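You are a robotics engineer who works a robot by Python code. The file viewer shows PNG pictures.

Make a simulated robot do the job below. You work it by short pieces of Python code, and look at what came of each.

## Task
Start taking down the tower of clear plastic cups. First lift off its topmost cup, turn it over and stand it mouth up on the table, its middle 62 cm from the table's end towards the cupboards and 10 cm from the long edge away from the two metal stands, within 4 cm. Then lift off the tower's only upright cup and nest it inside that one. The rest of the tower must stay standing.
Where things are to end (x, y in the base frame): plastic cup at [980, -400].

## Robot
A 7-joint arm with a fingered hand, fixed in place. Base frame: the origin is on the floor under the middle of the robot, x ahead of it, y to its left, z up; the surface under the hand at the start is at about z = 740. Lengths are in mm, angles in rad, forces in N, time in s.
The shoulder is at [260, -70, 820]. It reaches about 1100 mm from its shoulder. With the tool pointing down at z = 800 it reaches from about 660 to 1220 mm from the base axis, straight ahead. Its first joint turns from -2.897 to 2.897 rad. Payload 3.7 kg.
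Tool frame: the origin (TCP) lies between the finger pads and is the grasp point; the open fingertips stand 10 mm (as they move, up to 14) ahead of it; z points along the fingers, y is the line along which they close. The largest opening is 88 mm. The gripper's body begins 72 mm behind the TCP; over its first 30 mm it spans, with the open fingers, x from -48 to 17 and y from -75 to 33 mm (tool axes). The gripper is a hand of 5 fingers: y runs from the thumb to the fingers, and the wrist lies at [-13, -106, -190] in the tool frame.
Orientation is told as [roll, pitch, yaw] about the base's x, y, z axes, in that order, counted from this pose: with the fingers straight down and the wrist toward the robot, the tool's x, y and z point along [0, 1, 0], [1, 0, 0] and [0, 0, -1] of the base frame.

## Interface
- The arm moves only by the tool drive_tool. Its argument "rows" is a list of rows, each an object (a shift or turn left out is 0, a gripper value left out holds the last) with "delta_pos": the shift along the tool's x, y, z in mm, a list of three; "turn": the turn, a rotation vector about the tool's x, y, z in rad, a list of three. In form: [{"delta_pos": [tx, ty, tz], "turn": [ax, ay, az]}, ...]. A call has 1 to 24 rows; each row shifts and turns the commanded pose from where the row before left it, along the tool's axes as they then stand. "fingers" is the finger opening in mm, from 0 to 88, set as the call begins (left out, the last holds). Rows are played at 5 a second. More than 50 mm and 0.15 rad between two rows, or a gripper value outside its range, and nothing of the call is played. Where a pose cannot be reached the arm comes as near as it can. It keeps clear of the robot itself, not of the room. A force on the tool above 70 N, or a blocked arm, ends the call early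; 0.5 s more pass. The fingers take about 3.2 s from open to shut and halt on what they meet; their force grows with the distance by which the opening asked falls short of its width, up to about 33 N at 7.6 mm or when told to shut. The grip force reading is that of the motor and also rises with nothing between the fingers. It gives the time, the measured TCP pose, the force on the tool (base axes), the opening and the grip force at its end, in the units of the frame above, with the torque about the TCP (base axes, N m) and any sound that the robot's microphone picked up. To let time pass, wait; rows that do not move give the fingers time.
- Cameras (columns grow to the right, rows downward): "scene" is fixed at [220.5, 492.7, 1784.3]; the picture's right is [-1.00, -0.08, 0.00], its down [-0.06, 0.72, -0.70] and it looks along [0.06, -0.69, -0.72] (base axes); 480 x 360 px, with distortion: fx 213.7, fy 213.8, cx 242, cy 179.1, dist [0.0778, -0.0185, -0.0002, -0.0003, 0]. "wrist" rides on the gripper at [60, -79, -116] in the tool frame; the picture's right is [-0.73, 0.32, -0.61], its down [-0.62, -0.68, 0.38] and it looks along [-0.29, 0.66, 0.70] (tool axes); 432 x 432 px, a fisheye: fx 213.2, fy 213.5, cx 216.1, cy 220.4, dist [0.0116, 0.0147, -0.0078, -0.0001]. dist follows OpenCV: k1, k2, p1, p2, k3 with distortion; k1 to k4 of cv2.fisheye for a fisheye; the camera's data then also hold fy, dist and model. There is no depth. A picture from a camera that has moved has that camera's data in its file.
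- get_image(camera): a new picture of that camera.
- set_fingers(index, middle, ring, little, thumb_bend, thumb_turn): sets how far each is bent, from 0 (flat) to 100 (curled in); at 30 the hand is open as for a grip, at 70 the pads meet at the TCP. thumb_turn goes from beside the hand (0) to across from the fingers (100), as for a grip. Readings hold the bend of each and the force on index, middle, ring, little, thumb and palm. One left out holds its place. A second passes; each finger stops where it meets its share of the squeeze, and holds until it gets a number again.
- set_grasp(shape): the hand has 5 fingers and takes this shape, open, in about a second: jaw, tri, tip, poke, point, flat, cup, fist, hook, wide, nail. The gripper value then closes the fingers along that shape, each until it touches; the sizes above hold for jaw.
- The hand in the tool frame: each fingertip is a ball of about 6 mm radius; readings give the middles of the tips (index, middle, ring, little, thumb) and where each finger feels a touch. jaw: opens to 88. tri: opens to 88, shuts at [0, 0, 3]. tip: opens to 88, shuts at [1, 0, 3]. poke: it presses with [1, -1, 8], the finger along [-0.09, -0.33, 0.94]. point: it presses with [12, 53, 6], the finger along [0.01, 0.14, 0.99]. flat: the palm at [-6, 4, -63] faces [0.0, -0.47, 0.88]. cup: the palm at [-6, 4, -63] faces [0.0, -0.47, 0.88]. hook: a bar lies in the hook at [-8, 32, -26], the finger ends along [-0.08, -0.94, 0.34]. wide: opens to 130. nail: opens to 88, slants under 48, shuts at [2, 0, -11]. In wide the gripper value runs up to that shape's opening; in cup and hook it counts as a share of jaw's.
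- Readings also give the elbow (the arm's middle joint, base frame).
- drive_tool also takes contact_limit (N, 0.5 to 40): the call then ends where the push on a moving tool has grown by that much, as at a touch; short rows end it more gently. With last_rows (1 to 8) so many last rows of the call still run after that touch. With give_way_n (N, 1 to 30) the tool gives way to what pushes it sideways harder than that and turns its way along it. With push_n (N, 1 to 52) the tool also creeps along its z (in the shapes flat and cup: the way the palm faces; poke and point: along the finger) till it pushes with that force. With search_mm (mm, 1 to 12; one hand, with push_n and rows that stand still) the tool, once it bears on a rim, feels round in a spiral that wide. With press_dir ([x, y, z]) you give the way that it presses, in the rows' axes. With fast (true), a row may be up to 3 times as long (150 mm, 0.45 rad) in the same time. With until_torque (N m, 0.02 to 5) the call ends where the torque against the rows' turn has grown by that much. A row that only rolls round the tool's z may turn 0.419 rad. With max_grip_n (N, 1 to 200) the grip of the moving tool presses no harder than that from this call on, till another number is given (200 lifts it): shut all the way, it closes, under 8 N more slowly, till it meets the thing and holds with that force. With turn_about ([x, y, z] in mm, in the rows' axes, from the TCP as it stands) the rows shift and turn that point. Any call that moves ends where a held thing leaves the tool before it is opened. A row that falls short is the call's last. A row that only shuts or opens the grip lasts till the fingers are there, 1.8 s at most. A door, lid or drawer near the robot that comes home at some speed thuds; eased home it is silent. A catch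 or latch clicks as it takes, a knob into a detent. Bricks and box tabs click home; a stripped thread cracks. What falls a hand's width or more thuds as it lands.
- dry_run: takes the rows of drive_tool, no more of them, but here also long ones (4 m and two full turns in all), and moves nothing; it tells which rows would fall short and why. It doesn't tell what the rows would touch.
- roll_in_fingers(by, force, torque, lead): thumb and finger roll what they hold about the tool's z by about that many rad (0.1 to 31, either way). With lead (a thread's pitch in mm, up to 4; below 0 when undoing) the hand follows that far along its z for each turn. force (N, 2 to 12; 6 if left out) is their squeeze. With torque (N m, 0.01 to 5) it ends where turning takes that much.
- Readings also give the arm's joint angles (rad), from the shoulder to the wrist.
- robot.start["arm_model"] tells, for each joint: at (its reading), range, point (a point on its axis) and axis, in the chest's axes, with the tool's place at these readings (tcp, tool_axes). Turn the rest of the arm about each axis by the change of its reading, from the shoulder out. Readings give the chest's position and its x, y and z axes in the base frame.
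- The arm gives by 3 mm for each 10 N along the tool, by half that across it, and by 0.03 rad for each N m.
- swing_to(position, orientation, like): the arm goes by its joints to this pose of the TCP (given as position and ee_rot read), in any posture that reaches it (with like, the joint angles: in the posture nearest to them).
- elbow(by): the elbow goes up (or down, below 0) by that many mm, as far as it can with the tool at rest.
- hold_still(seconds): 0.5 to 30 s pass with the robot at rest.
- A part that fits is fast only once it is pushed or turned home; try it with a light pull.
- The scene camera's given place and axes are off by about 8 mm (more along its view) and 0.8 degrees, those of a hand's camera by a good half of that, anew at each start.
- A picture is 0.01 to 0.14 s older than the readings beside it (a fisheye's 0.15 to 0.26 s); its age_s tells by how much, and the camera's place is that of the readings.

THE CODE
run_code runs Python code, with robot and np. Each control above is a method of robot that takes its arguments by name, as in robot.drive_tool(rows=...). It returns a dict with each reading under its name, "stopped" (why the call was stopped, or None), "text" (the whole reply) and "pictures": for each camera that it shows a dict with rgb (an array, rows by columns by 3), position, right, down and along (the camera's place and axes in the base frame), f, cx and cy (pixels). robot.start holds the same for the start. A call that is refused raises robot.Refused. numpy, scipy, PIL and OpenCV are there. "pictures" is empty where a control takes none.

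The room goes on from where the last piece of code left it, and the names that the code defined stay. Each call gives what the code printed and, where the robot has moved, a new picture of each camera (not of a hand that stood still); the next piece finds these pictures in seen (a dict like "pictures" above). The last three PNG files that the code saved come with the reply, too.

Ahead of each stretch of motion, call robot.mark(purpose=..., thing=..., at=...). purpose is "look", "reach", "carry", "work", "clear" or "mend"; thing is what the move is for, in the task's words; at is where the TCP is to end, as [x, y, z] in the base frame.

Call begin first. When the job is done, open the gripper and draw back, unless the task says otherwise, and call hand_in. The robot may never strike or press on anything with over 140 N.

Request:
begin()

```text
The code runs in /workdir/runs/start0.
time: 0.0
position: [986.6, -206.7, 1074.6]
ee_rot: [0.0, 0.0, -0.001]
ft_force: [0.3, -0.7, 0.6]
moment: [0.04, -0.02, -0.01]
opening: 87.8
grasp_force: 0.1
shape: jaw
bend: [30.0, 30.0, 30.0, 30.0, 30.0, 97.0]
finger forces: [0.0, 0.0, 0.1, 0.1, 0.0, 0.1]
fingertips: [[5.2, 48.7, 2.7], [-9.3, 49.7, 2.8], [-22.7, 49.4, -0.4], [-35.3, 47.7, -15.3], [-0.3, -50.0, 0.7]]
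joint angles: [0.265, 0.405, 0.045, 1.187, 0.15, 0.922, -0.281]
elbow: [477.0, -125.9, 1232.7]
chest position: [262.0, 0.2, 818.9]
chest axes: [[1.0, 0.0, -0.0012], [0.0, 1.0, 0.0006], [0.0012, -0.0006, 1.0]]
at 0 s; pictures: scene, wrist
```

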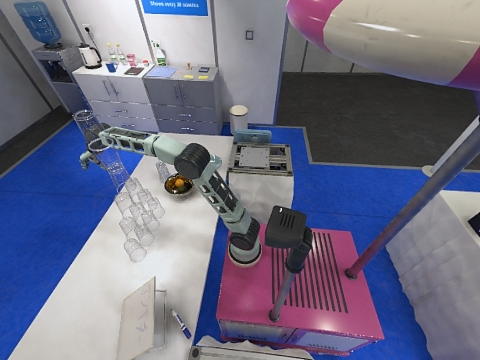

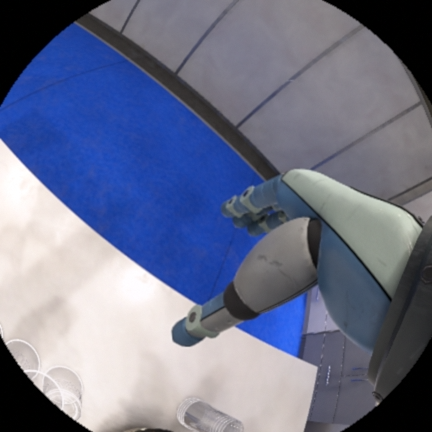

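```python
from PIL import Image
import cv2, json
s=robot.start
print({k:v for k,v in s.items() if k not in('pictures','text')})
for c,p in s['pictures'].items():
    print(c,{k:v for k,v in p.items() if k!='rgb'})
im=s['pictures']['scene']['rgb']
Image.fromarray(im).resize((1440,1080),Image.LANCZOS).save('a.png')
Image.fromarray(im[95:285,55:215]).resize((160*7,190*7),Image.LANCZOS).save('b.png')
Image.fromarray(s['pictures']['wrist']['rgb']).resize((1296,1296),Image.LANCZOS).save('c.png')
```

```text
{'stopped': None, 'time': 0.0, 'position': [986.6, -206.7, 1074.6], 'ee_rot': [0.0, 0.0, -0.001], 'ft_force': [0.3, -0.7, 0.6], 'moment': [0.04, -0.02, -0.01], 'opening': 87.8, 'grasp_force': 0.1, 'shape': 'jaw', 'bend': [30.0, 30.0, 30.0, 30.0, 30.0, 97.0], 'finger forces': [0.0, 0.0, 0.1, 0.1, 0.0, 0.1], 'fingertips': [[5.2, 48.7, 2.7], [-9.3, 49.7, 2.8], [-22.7, 49.4, -0.4], [-35.3, 47.7, -15.3], [-0.3, -50.0, 0.7]], 'joint angles': [0.265, 0.405, 0.045, 1.187, 0.15, 0.922, -0.281], 'elbow': [477.0, -125.9, 1232.7], 'chest position': [262.0, 0.2, 818.9], 'chest axes': [[1.0, 0.0, -0.0012], [0.0, 1.0, 0.0006], [0.0012, -0.0006, 1.0]], 'arm_model': {'at': [0.26581, 0.40474, 0.0459, 1.18752, 0.14957, 0.92153, -0.28082], 'range': [[-2.86234, 2.86234], [-1.46608, 2.05949], [-2.56563, 2.56563], [0.03491, 2.56563], [-2.86234, 2.86234], [-2.00713, 2.00713], [-3.00197, 3.00197]], 'point': [[-0.8, -69.6, -159.3], [-1.0, -69.5, 0.7], [52.0, -83.9, 129.4], [213.2, -125.8, 413.3], [342.9, -156.0, 452.5], [617.1, -218.2, 447.0], [659.4, -218.3, 391.2]], 'axis': [[0.0012, -0.0006, -1.0], [0.2627, 0.9649, -0.0002], [0.3788, -0.1029, 0.9198], [0.2217, 0.9749, 0.0178], [0.975, -0.2214, -0.0196], [0.2215, 0.9608, 0.1665], [0.6038, -0.0011, -0.7971]], 'slides': [False, False, False, False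, False, False, False], 'tcp': [723.5, -205.9, 257.4], 'tool_axes': [[0.0006, 1.0, -0.0009], [1.0, -0.0006, 0.0025], [0.0025, -0.0009, -1.0]]}}
scene {'position': array([ 220.5,  492.7, 1784.3]), 'right': array([-0.9968, -0.0805,  0.    ]), 'down': array([-0.0578,  0.716 , -0.6957]), 'along': array([ 0.056 , -0.6934, -0.7183]), 'f': 213.7, 'cx': 242.0, 'cy': 179.1, 'fy': 213.8, 'dist': array([ 0.0778, -0.0185, -0.0002, -0.0003,  0.    ]), 'model': 'radial', 'age_s': 0.119}
wrist {'position': array([ 907.4, -147.1, 1192. ]), 'right': array([ 0.3218, -0.7266,  0.6071]), 'down': array([-0.6822, -0.6226, -0.3835]), 'along': array([ 0.6565, -0.2907, -0.696 ]), 'f': 213.2, 'cx': 216.1, 'cy': 220.4, 'fy': 213.5, 'dist': array([ 0.0116,  0.0147, -0.0078, -0.0001]), 'model': 'fisheye', 'age_s': 0.232}
at 0 s; pictures: a.png, b.png, c.png
```

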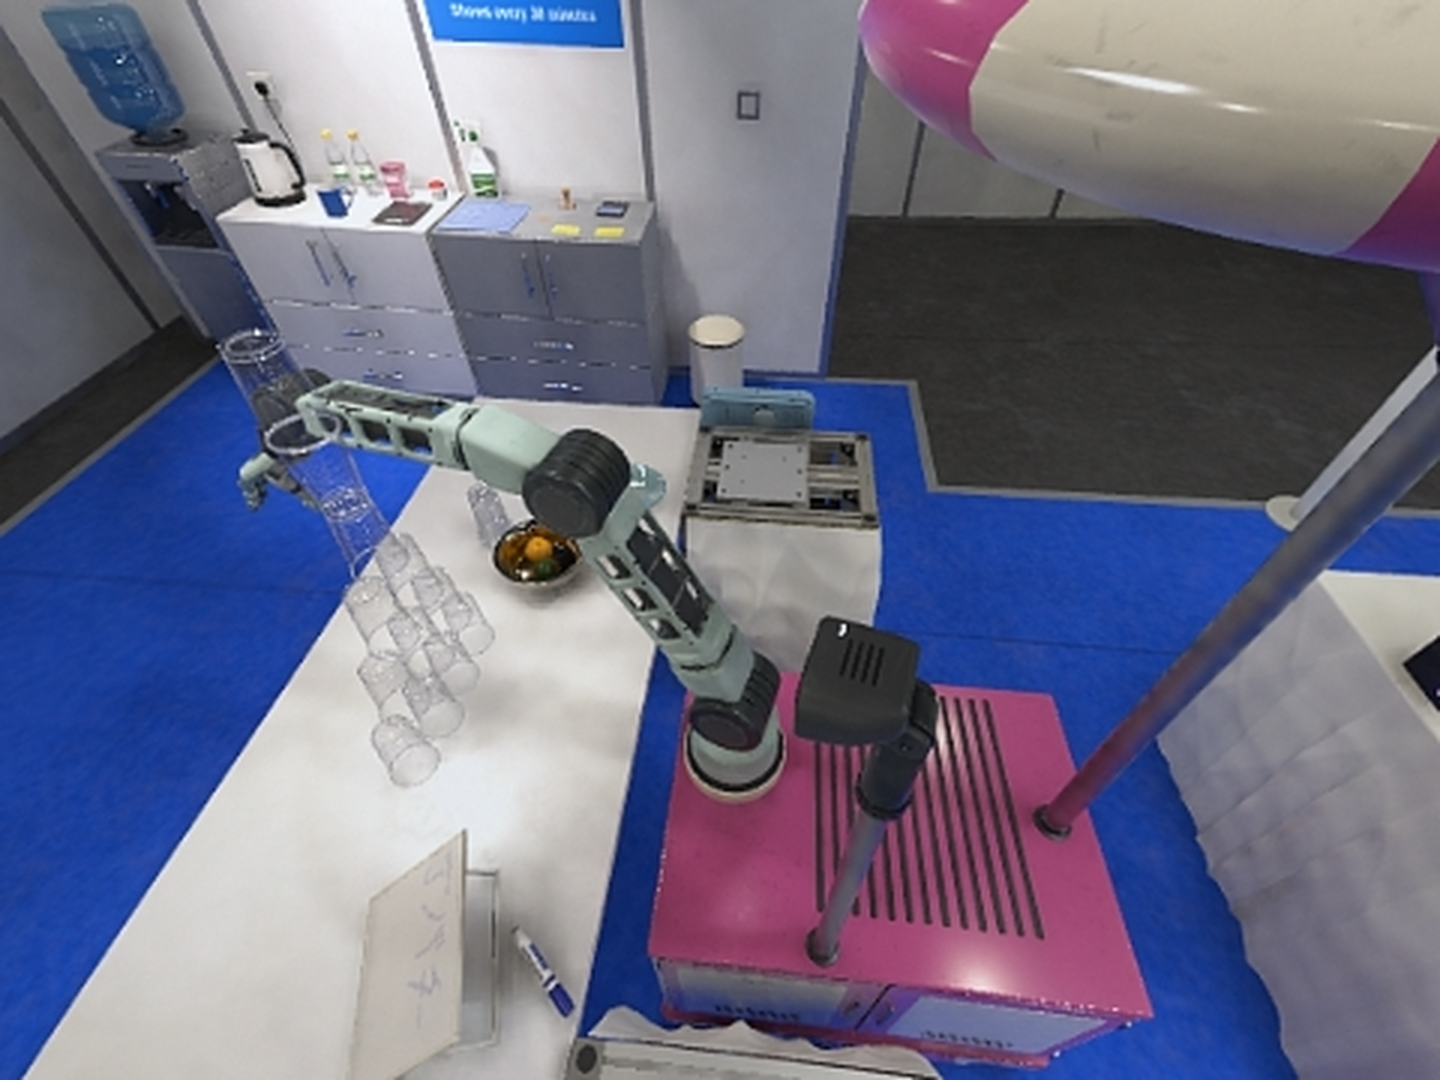

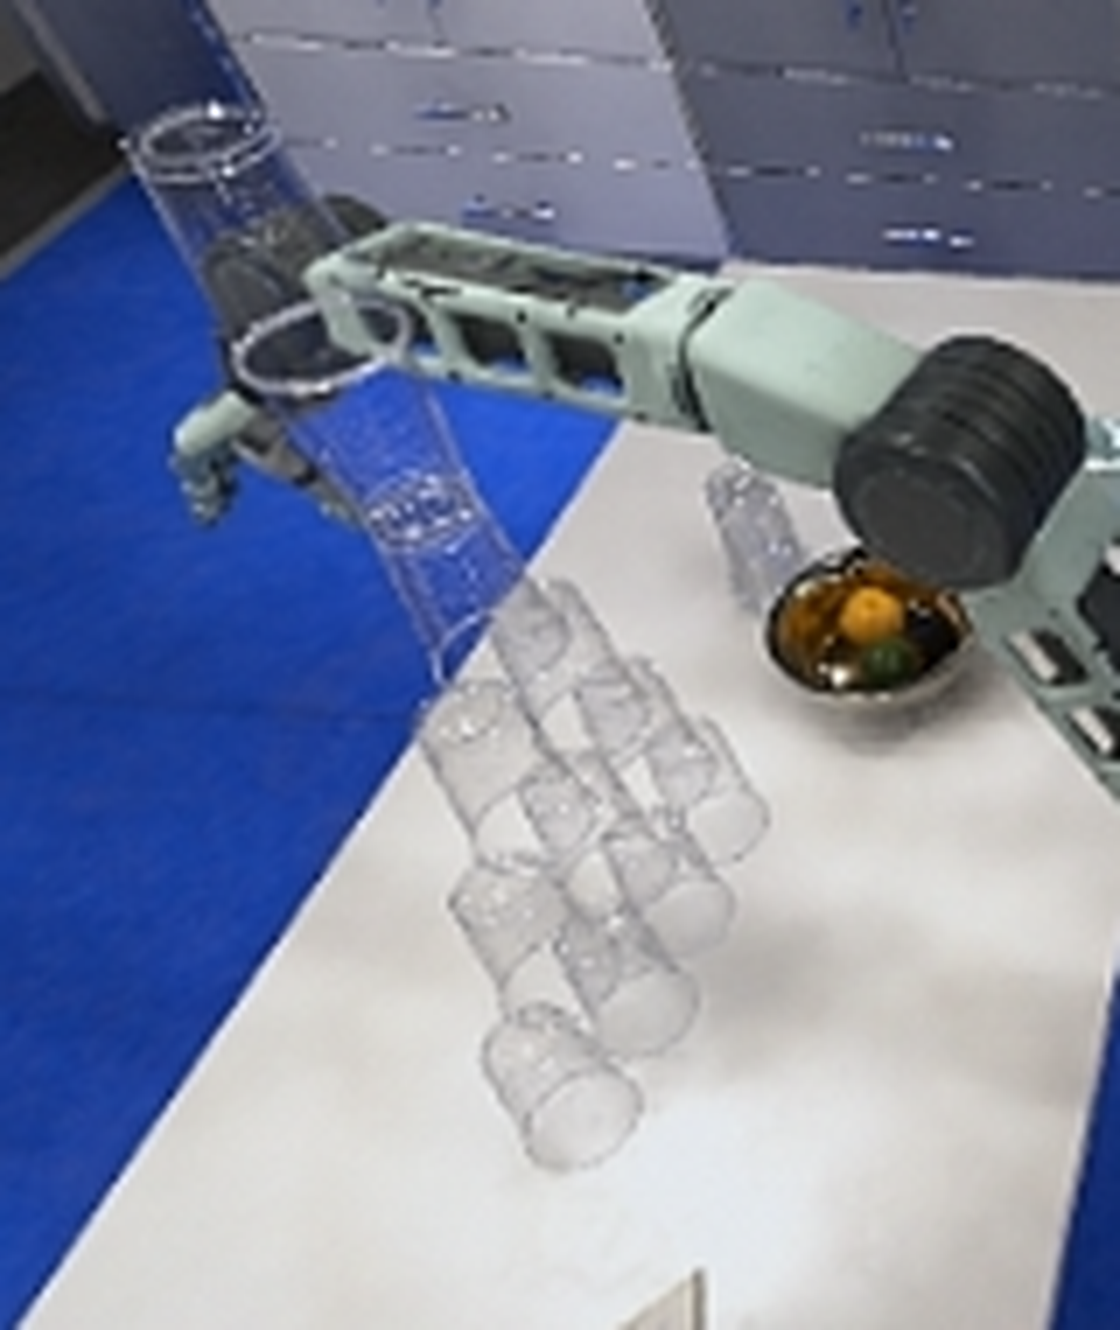

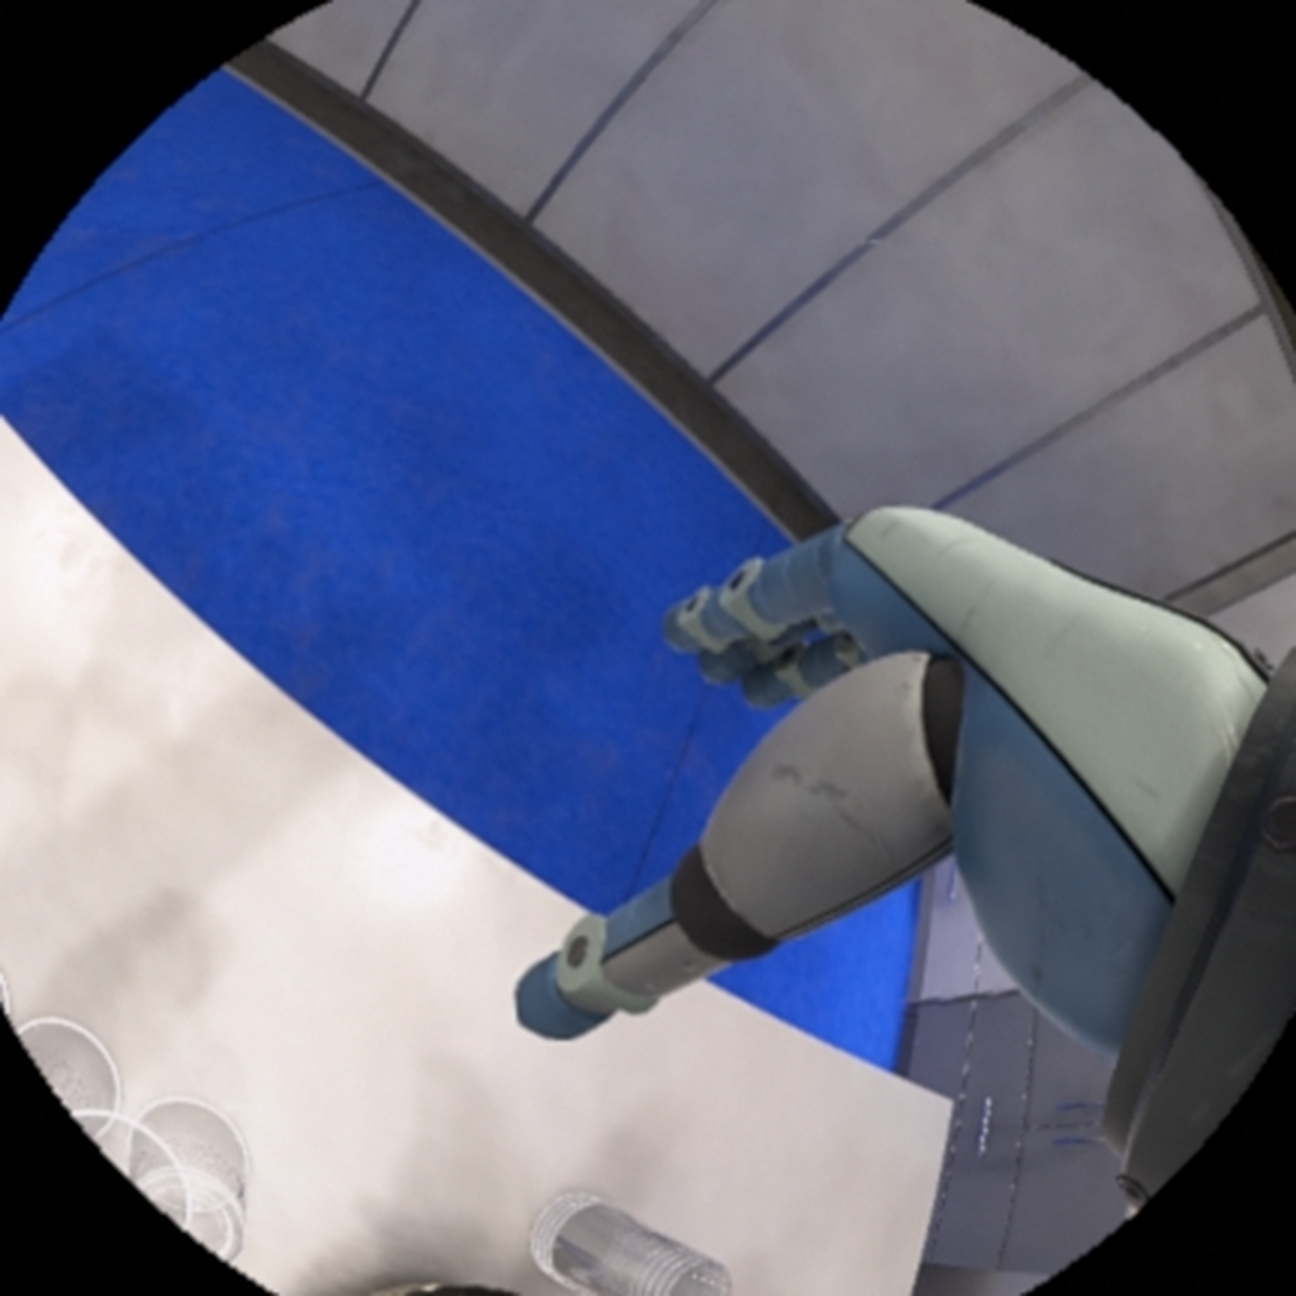

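```python
def proj(p,P):
    P=np.atleast_2d(np.array(P,float))
    d=P-p['position']
    X=np.stack([d@p['right'],d@p['down'],d@p['along']],1)
    D=p['dist']
    if p['model']=='fisheye':
        r=np.hypot(X[:,0],X[:,1]); th=np.arctan2(r,X[:,2])
        td=th*(1+D[0]*th**2+D[1]*th**4+D[2]*th**6+D[3]*th**8)
        x=X[:,0]/np.maximum(r,1e-9)*td; y=X[:,1]/np.maximum(r,1e-9)*td
    else:
        a=X[:,0]/X[:,2]; b=X[:,1]/X[:,2]; r2=a*a+b*b
        k=1+D[0]*r2+D[1]*r2**2+D[4]*r2**3
        x=a*k+2*D[2]*a*b+D[3]*(r2+2*a*a); y=b*k+D[2]*(r2+2*b*b)+2*D[3]*a*b
    return np.stack([p['f']*x+p['cx'],p['fy']*y+p['cy']],1)
def ray(p,u,v):
    K=np.array([[p['f'],0,p['cx']],[0,p['fy'],p['cy']],[0,0,1]])
    D=p['dist']
    if p['model']=='fisheye':
        x=(u-p['cx'])/p['f']; y=(v-p['cy'])/p['fy']; td=np.hypot(x,y); th=td
        for _ in range(30): th=td/(1+D[0]*th**2+D[1]*th**4+D[2]*th**6+D[3]*th**8)
        d=np.array([x/td*np.sin(th),y/td*np.sin(th),np.cos(th)])
    else:
        q=cv2.undistortPoints(np.array([[[u,v]]],float),K,np.array(D))[0,0]
        d=np.array([q[0],q[1],1.]); d/=np.linalg.norm(d)
    return d[0]*p['right']+d[1]*p['down']+d[2]*p['along']
def onz(p,u,v,z):
    d=ray(p,u,v); t=(z-p['position'][2])/d[2]; return p['position']+t*d
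def getavg(cam,n=8):
    L=[]
    for i in range(n):
        r=robot.get_image(camera=cam); p=r['pictures'][cam]; L.append(p['rgb'].astype(float))
    p=dict(p); p['rgb']=np.mean(L,0); p['sd']=np.std(L,0).mean(); return p
S0=getavg('scene',10); W0=getavg('wrist',6)
print(S0['sd'],W0['sd'])
def crop(p,x0,y0,x1,y1,k,gain=None):
    a=p['rgb'][y0:y1,x0:x1].astype(np.float32)
    a=cv2.resize(a,None,fx=k,fy=k,interpolation=cv2.INTER_CUBIC)
    if gain: a=(a-gain[0])/(gain[1]-gain[0])*255
    return np.ascontiguousarray(np.clip(a,0,255).astype(np.uint8))
Image.fromarray(crop(S0,65,100,145,200,12)).save('a.png')
Image.fromarray(crop(S0,105,170,175,270,12,(100,240))).save('b.png')
for (u,v) in [(583,1117),(643,1003),(684,908),(722,822)]:
    print(onz(S0,55+(u+.5)/7-.5,95+(v+.5)/7-.5,740))
print('table')
for (u,v) in [(25,1078),(430,467),(478,398),(698,408),(640,700),(590,985)]:
    print(onz(S0,(u+.5)/3-.5,(v+.5)/3-.5,740))
for (u,v) in [(0,415),(300,703),(590,908),(952,1102),(915,1290),(188,1155),(60,1075),(580,1240)]:
    print(onz(W0,(u+.5)/3-.5,(v+.5)/3-.5,740))
```

```text
0.7059742039113508 6.373487946076223
[777.40772581  45.33526281 740.        ]
[771.09355799 -43.40229509 740.        ]
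[ 772.02821337 -125.81447114  740.        ]
[ 772.06038254 -208.53598089  740.        ]
table
[1067.21649867  449.11357333  740.        ]
[1060.39157081 -702.39089621  740.        ]
[ 1047.29082796 -1008.34548413   740.        ]
[  424.17634852 -1016.8561423    740.        ]
[426.32890282 -95.92193326 740.        ]
[416.64015867 321.65926716 740.        ]
[1076.55791577  261.63841103  740.        ]
[1078.79898538 -103.51339113  740.        ]
[1080.91777367 -381.15981528  740.        ]
[ 1075.32667891 -1023.87386725   740.        ]
[  802.83194208 -1036.88263222   740.        ]
[ 773.92197221 -200.15813149  740.        ]
[ 771.85419941 -108.76970758  740.        ]
[ 822.49735417 -488.94724625  740.        ]
at 0 s; pictures: a.png, b.png
```

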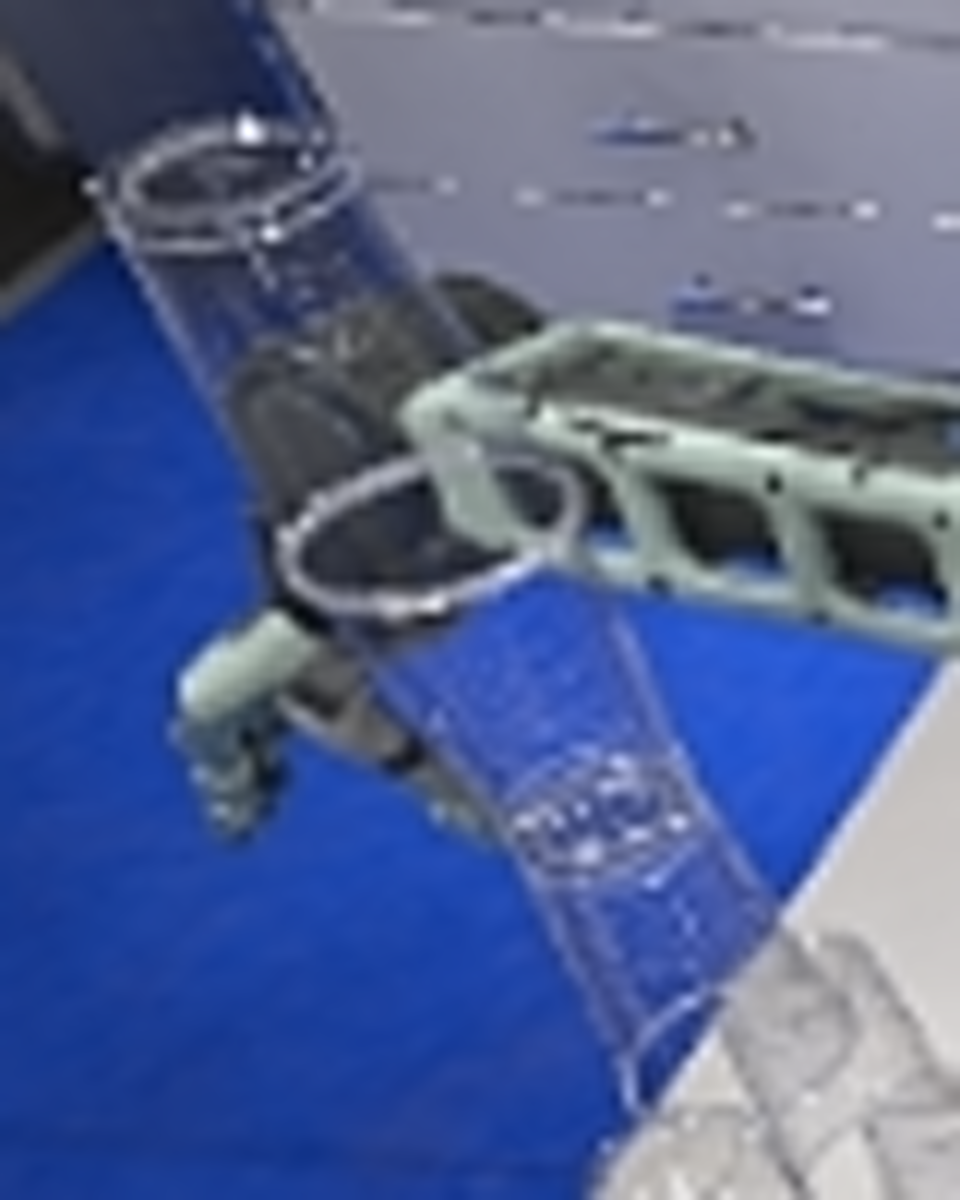

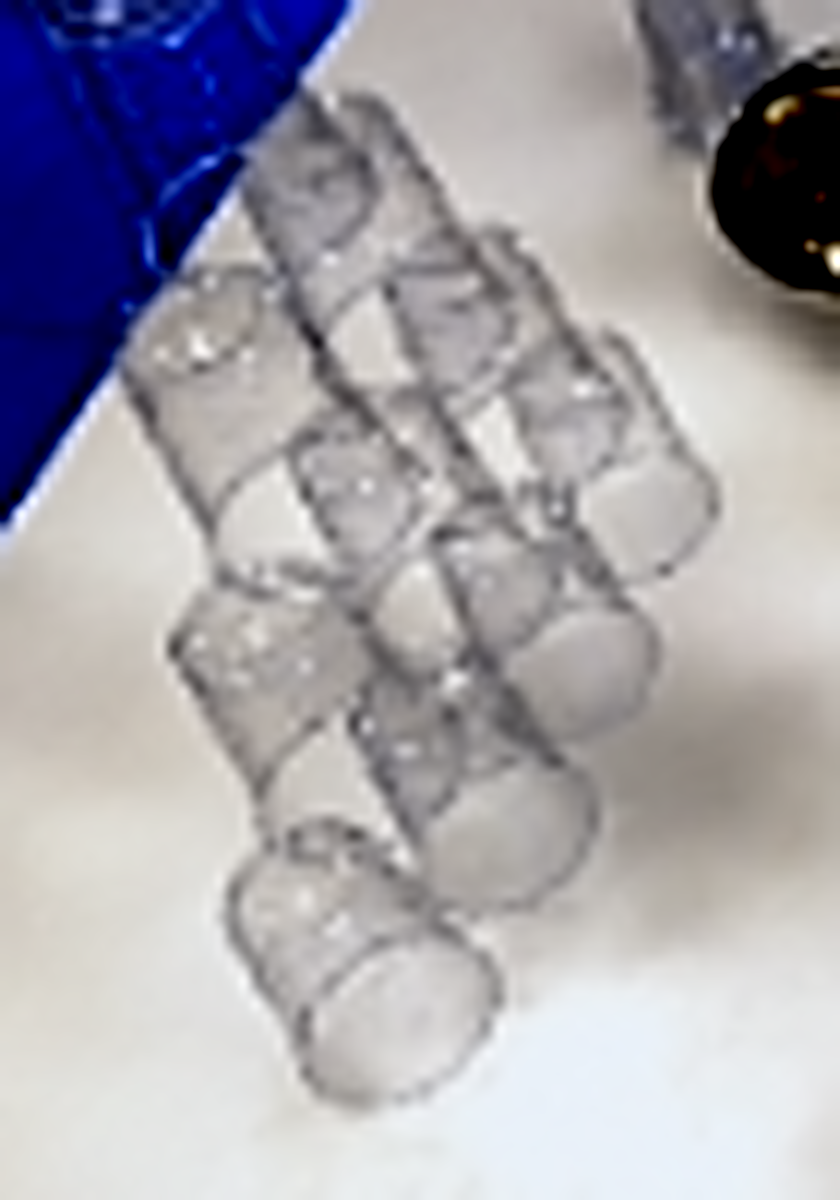

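```python
def onx(p,u,v,x):
    d=ray(p,u,v); t=(x-p['position'][0])/d[0]; return p['position']+t*d
def ony(p,u,v,y):
    d=ray(p,u,v); t=(y-p['position'][1])/d[1]; return p['position']+t*d
for (u,v) in [(228,175),(228,190),(430,532),(603,820),(745,1075)]:
    uu,vv=65+(u+.5)/12-.5,100+(v+.5)/12-.5
    print(onx(S0,uu,vv,773),ony(S0,uu,vv,-83))
def circ(c,r,n=60,ax=(0,0,1)):
    ax=np.array(ax,float); ax/=np.linalg.norm(ax)
    a=np.cross(ax,[1,0,0]) if abs(ax[0])<.9 else np.cross(ax,[0,1,0]); a/=np.linalg.norm(a); b=np.cross(ax,a)
    t=np.linspace(0,2*np.pi,n)
    return np.array(c)+r*(np.cos(t)[:,None]*a+np.sin(t)[:,None]*b)
def draw(img,p,P,x0,y0,k,col=(255,0,0),dots=False):
    q=(proj(p,P)-[x0,y0]+.5)*k-.5
    if dots:
        for a in q: cv2.circle(img,(int(round(a[0])),int(round(a[1]))),2,col,-1)
    else: cv2.polylines(img,[np.round(q*16).astype(np.int32)],False,col,1,cv2.LINE_AA,4)
from scipy.optimize import least_squares
def fitcirc(p,pts,z):
    P=np.array([onz(p,u,v,z) for u,v in pts])[:,:2]
    r=least_squares(lambda x:np.linalg.norm(P-x[:2],axis=1)-x[2],[*P.mean(0),35]); return r.x,np.abs(r.fun).max()
cv=lambda L,x0,y0,k:[(x0+(u+.5)/k-.5,y0+(v+.5)/k-.5) for u,v in L]
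print(fitcirc(S0,cv([(305,1040),(335,980),(400,940),(460,935),(498,985),(470,1060),(400,1105),(335,1102)],105,170,12),740))
print(fitcirc(S0,cv([(420,850),(460,790),(530,760),(580,775),(597,820),(560,885),(490,912)],105,170,12),740))
print(fitcirc(S0,cv([(510,660),(560,615),(620,605),(657,650),(630,715),(580,738)],105,170,12),740))
print(fitcirc(S0,cv([(585,500),(630,465),(690,462),(717,500),(690,555),(640,578)],105,170,12),740))
for z in (1250,1275,1300):
    print(z,fitcirc(S0,cv([(287,560),(320,510),(400,470),(500,455),(560,470),(575,505),(520,570),(430,605),(340,605)],65,100,12),z))
for z in (1350,1380,1410):
    print(z,fitcirc(S0,cv([(128,190),(165,148),(240,127),(310,135),(310,170),(265,200),(190,217),(150,212)],65,100,12),z), fitcirc(S0,cv([(100,195),(130,240),(200,245),(270,232),(330,200),(355,165)],65,100,12),z))
Image.fromarray(crop(W0,0,312,120,432,9,(140,255))).save('a.png')
Image.fromarray(crop(W0,160,372,260,432,10,(100,255))).save('b.png')
```

```text
[ 773.         -103.43125786 1420.9514878 ] [ 754.06411999  -83.         1433.4045626 ]
[ 773.         -100.76402539 1418.1219704 ] [ 756.46214158  -83.         1429.08269512]
[ 773.          -99.07797622 1309.02436592] [ 757.98916448  -83.         1321.93709781]
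[ 773.          -99.08087167 1193.02313933] [ 757.98653467  -83.         1209.09031517]
[ 773.          -95.41263828 1070.17236315] [ 761.338998    -83.         1085.24465962]
(array([775.54649291,  46.78036323,  37.37223986]), np.float64(0.6122282994255315))
(array([765.11667512, -36.33750861,  36.41872597]), np.float64(0.90083498229302))
(array([ 765.59258312, -118.21724713,   35.55693844]), np.float64(2.0514051583023587))
(array([ 766.96380566, -203.99896496,   34.64887847]), np.float64(1.3474698094727984))
1250 (array([ 840.78587117, -174.07311438,   42.30106839]), np.float64(0.917740403259657))
1275 (array([ 811.76257569, -142.87467182,   40.32179324]), np.float64(0.8747991526338055))
1300 (array([ 782.7392802 , -111.67622926,   38.3425181 ]), np.float64(0.831857900232329))
1350 (array([ 883.94808977, -222.6505528 ,   27.19812838]), np.float64(1.649422451174086)) (array([ 876.86074393, -212.4382127 ,   34.78333905]), np.float64(0.9111620037653196))
1380 (array([ 838.11930161, -173.23651507,   25.3193721 ]), np.float64(1.5354858337763808)) (array([ 831.52152607, -163.72960948,   32.38062164]), np.float64(0.848221963371536))
1410 (array([ 792.29051346, -123.82247733,   23.44061582]), np.float64(1.4215492157717406)) (array([ 786.1823082 , -115.02100625,   29.97790423]), np.float64(0.7852819208109239))
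at 0 s; pictures: a.png, b.png
```

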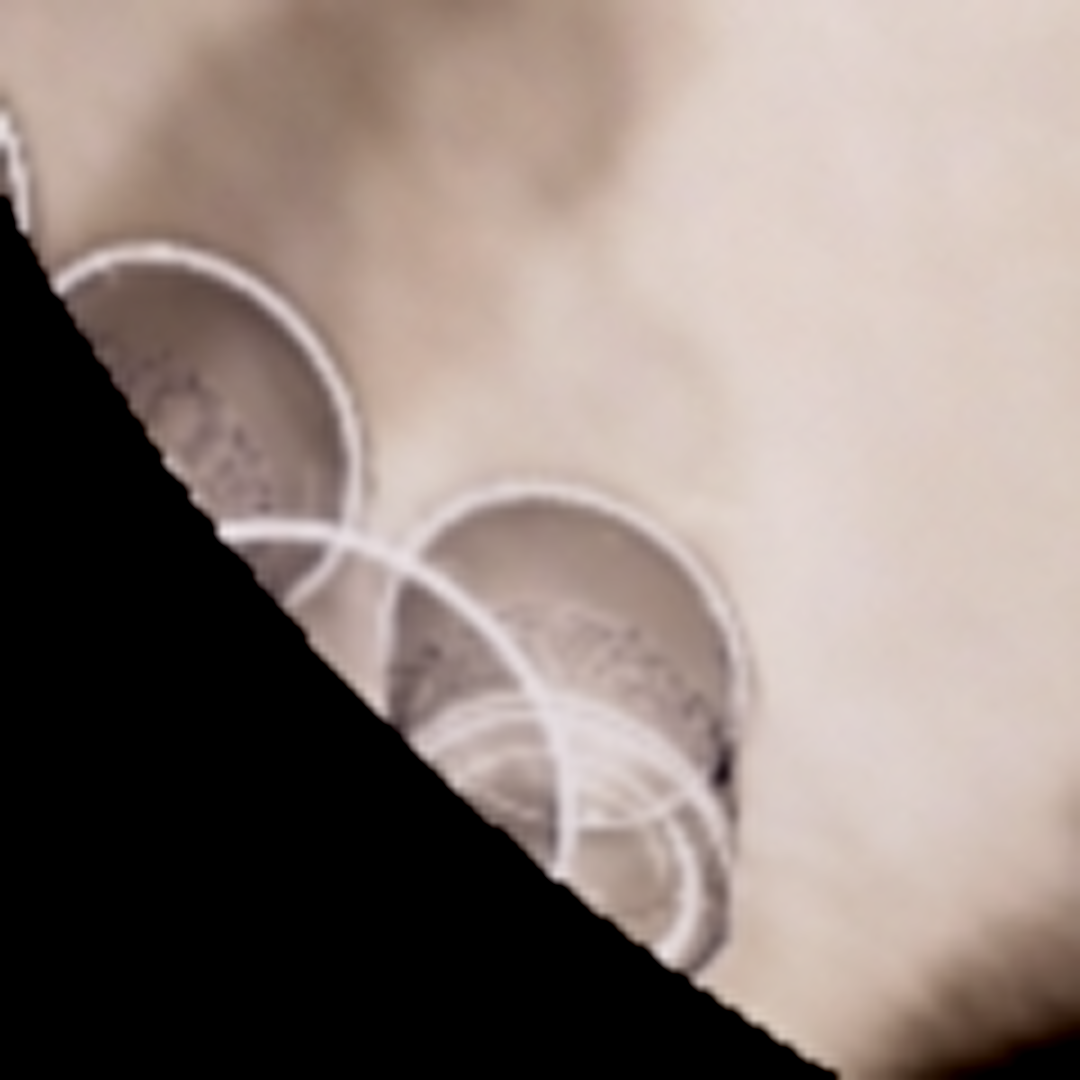

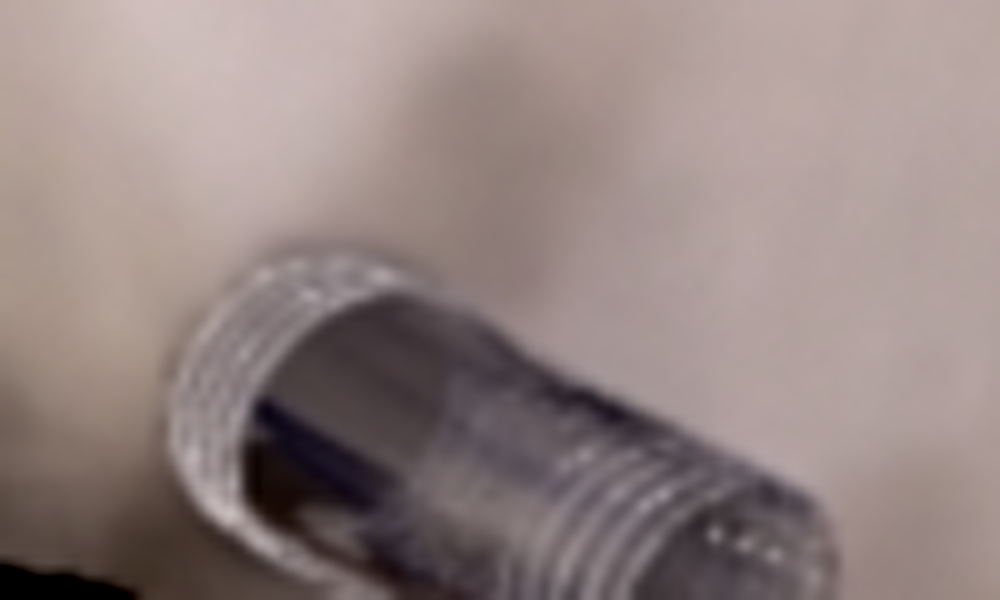

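```python
A=cv([(385,650),(415,555),(470,505),(540,490),(620,508),(700,575),(738,660),(735,735),(670,810),(600,825)],0,312,9)
B=cv([(60,288),(110,258),(160,252),(230,275),(300,335),(345,420),(352,490),(330,560),(290,600)],0,312,9)
C=cv([(222,532),(290,528),(370,548),(450,595),(510,655),(555,730),(570,800),(560,870)],0,312,9)
for z in (735,741,750): print(z,fitcirc(W0,A,z),fitcirc(W0,B,z))
for z in (845,855,865): print(z,fitcirc(W0,C,z))
Dd=cv([(420,745),(470,710),(540,695),(620,715),(690,770),(725,840),(728,920)],0,312,9)
for z in (845,855,865): print(z,fitcirc(W0,Dd,z))
print(fitcirc(W0,cv([(180,400),(210,320),(270,265),(340,255),(400,275),(180,460),(230,530),(300,578)],160,372,10),741))
print('bowl',onz(S0,179,185,790),onz(S0,164.5,186,790), 'stack top',onz(S0,161,164,880))
from scipy.spatial.transform import Rotation as Rot
am=s['arm_model']; CP=np.array(s['chest position']); CA=np.array(s['chest axes']).T
q0m=np.array(am['at']); RNG=np.array(am['range']); PT=np.array(am['point']); AX=np.array(am['axis']); AX/=np.linalg.norm(AX,axis=1)[:,None]
def rod(a,t):
    K=np.array([[0,-a[2],a[1]],[a[2],0,-a[0]],[-a[1],a[0],0]]); return np.eye(3)+np.sin(t)*K+(1-np.cos(t))*K@K
def fk(q,full=False):
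    R=np.eye(3); t=np.zeros(3); pts=[]; axs=[]
    for i in range(7):
        pts.append(CP+CA@(R@PT[i]+t)); axs.append(CA@R@AX[i])
        Ri=rod(AX[i],q[i]-q0m[i]); t=t+R@(PT[i]-Ri@PT[i]); R=R@Ri
    p=CP+CA@(R@np.array(am['tcp'])+t); RR=CA@R@np.array(am['tool_axes']).T
    return (p,RR,np.array(pts),np.array(axs)) if full else (p,RR)
R0=np.array([[0,1,0],[1,0,0],[0,0,-1.]]).T
def rpy2R(e): return Rot.from_euler('xyz',e).as_matrix()@R0
def R2rpy(R): return Rot.from_matrix(R@R0.T).as_euler('xyz')
np.set_printoptions(precision=3,suppress=True,linewidth=160)
p,R,pts,axs=fk(s['joint angles'],True); print(p,R,pts,axs,sep='\n')
print('in tool',(pts-p)@R,axs@R)
print(fk(np.zeros(7),True))
```

```text
735 (array([ 771.28943746, -201.15004405,   38.66451081]), np.float64(0.960841197463111)) (array([ 766.32239512, -110.19646906,   38.63520694]), np.float64(0.5142305224113315))
741 (array([ 773.07644703, -200.44041546,   38.15688047]), np.float64(0.9482262148257377)) (array([ 768.17461751, -110.68097932,   38.12796133]), np.float64(0.5074791369218445))
750 (array([ 775.75696139, -199.37597258,   37.39543496]), np.float64(0.929303740592367)) (array([ 770.95295108, -111.4077447 ,   37.36709292]), np.float64(0.49735205899362))
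845 (array([ 764.39310263, -162.05200306,   40.26877424]), np.float64(0.24973172800746823))
855 (array([ 768.51433886, -161.6211096 ,   39.10829083]), np.float64(0.24253484842353146))
865 (array([ 772.6355751 , -161.19021613,   37.94780742]), np.float64(0.23533796887062408))
845 (array([ 772.16663191, -201.33668215,   28.10830306]), np.float64(0.5971884734970523))
855 (array([ 776.06384713, -199.77366537,   27.29826551]), np.float64(0.5799784309793132))
865 (array([ 779.96106235, -198.2106486 ,   26.48822796]), np.float64(0.5627683885723123))
(array([ 823.1940951 , -487.39727283,   41.92442804]), np.float64(3.9231011665052833))
bowl [ 687.43044532 -384.03054248  790.        ] [ 773.71638856 -368.74817657  790.        ] stack top [ 806.0248382  -470.32225824  880.        ]
[ 985.903 -205.718 1075.332]
[[ 0.     1.     0.001]
 [ 1.    -0.    -0.   ]
 [-0.     0.001 -1.   ]]
[[ 261.009  -69.304  659.559]
 [ 261.001  -69.3    819.559]
 [ 314.199  -83.743  948.173]
 [ 475.837 -125.739 1231.81 ]
 [ 605.577 -155.951 1270.869]
 [ 879.769 -218.157 1265.072]
 [ 921.992 -218.214 1209.213]]
[[ 0.    -0.    -1.   ]
 [ 0.262  0.965  0.   ]
 [ 0.38  -0.103  0.919]
 [ 0.222  0.975  0.018]
 [ 0.975 -0.221 -0.021]
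 [ 0.222  0.961  0.167]
 [ 0.603 -0.    -0.798]]
in tool [[ 136.23  -725.413  414.934]
 [ 136.189 -725.244  254.933]
 [ 121.733 -671.897  126.382]
 [  79.726 -509.928 -157.066]
 [  49.557 -380.132 -195.973]
 [ -12.534 -105.919 -189.855]
 [ -12.559  -63.758 -133.949]] [[ 0.    -0.001  1.   ]
 [ 0.965  0.262 -0.   ]
 [-0.103  0.381 -0.919]
 [ 0.975  0.221 -0.018]
 [-0.221  0.975  0.022]
 [ 0.961  0.221 -0.167]
 [-0.     0.602  0.799]]
(array([ 290.505,  -56.825, 1914.939]), array([[ 0.   , -0.799,  0.602],
       [ 1.   ,  0.   , -0.   ],
       [ 0.   ,  0.602,  0.799]]), array([[ 261.009,  -69.304,  659.559],
       [ 261.   ,  -69.303,  819.559],
       [ 260.989,  -69.309,  959.488],
       [ 302.754,  -69.386, 1285.979],
       [ 260.922,  -69.383, 1418.345],
       [ 260.872,  -69.346, 1699.566],
       [ 260.831,  -69.368, 1769.587]]), array([[ 0., -0., -1.],
       [ 0.,  1.,  0.],
       [-0., -0.,  1.],
       [ 0.,  1.,  0.],
       [-0., -0.,  1.],
       [ 0.,  1.,  0.],
       [-0., -0.,  1.]]))
at 0 s; pictures: none, as the robot has not moved
```

```python
def pose(r): return np.array(r['position']),rpy2R(r['ee_rot'])
p0,Rs=pose(s)
print('cam in tool',(W0['position']-p0)@Rs, W0['right']@Rs,W0['down']@Rs,W0['along']@Rs)
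tips=np.array(s['fingertips'])
img=crop(W0,160,170,320,360,7)
for t in tips:
    P=p0+Rs@t; draw(img,W0,circ(P,6,ax=P-W0['position']),160,170,7)
Image.fromarray(img).save('a.png')
img=crop(S0,60,100,320,300,5)
p,R,pts,axs=fk(s['joint angles'],True)
for t in tips:
    P=p0+Rs@t; draw(img,S0,circ(P,6,ax=P-S0['position']),60,100,5)
for P in pts: draw(img,S0,circ(P,45,ax=P-S0['position']),60,100,5,(255,255,0))
draw(img,S0,pts,60,100,5,(255,255,0))
Image.fromarray(img).save('b.png')
Image.fromarray(crop(S0,145,150,205,205,18)).save('c.png')
print(onz(S0,274,316,660),onz(S0,245,253,660),[onz(S0,286,224,z) for z in (1100,1200,1300,1400)])
```

```text
cam in tool [  59.521  -79.26  -117.4  ] [-0.726  0.323 -0.607] [-0.623 -0.682  0.384] [-0.29   0.657  0.696]
[ 98.207 239.567 660.   ] [246.691 -35.156 660.   ] [array([  93.673,   48.57 , 1100.   ]), array([ 112.206,  113.473, 1200.   ]), array([ 130.74 ,  178.375, 1300.   ]), array([ 149.274,  243.278, 1400.   ])]
at 0 s; pictures: a.png, b.png, c.png
```

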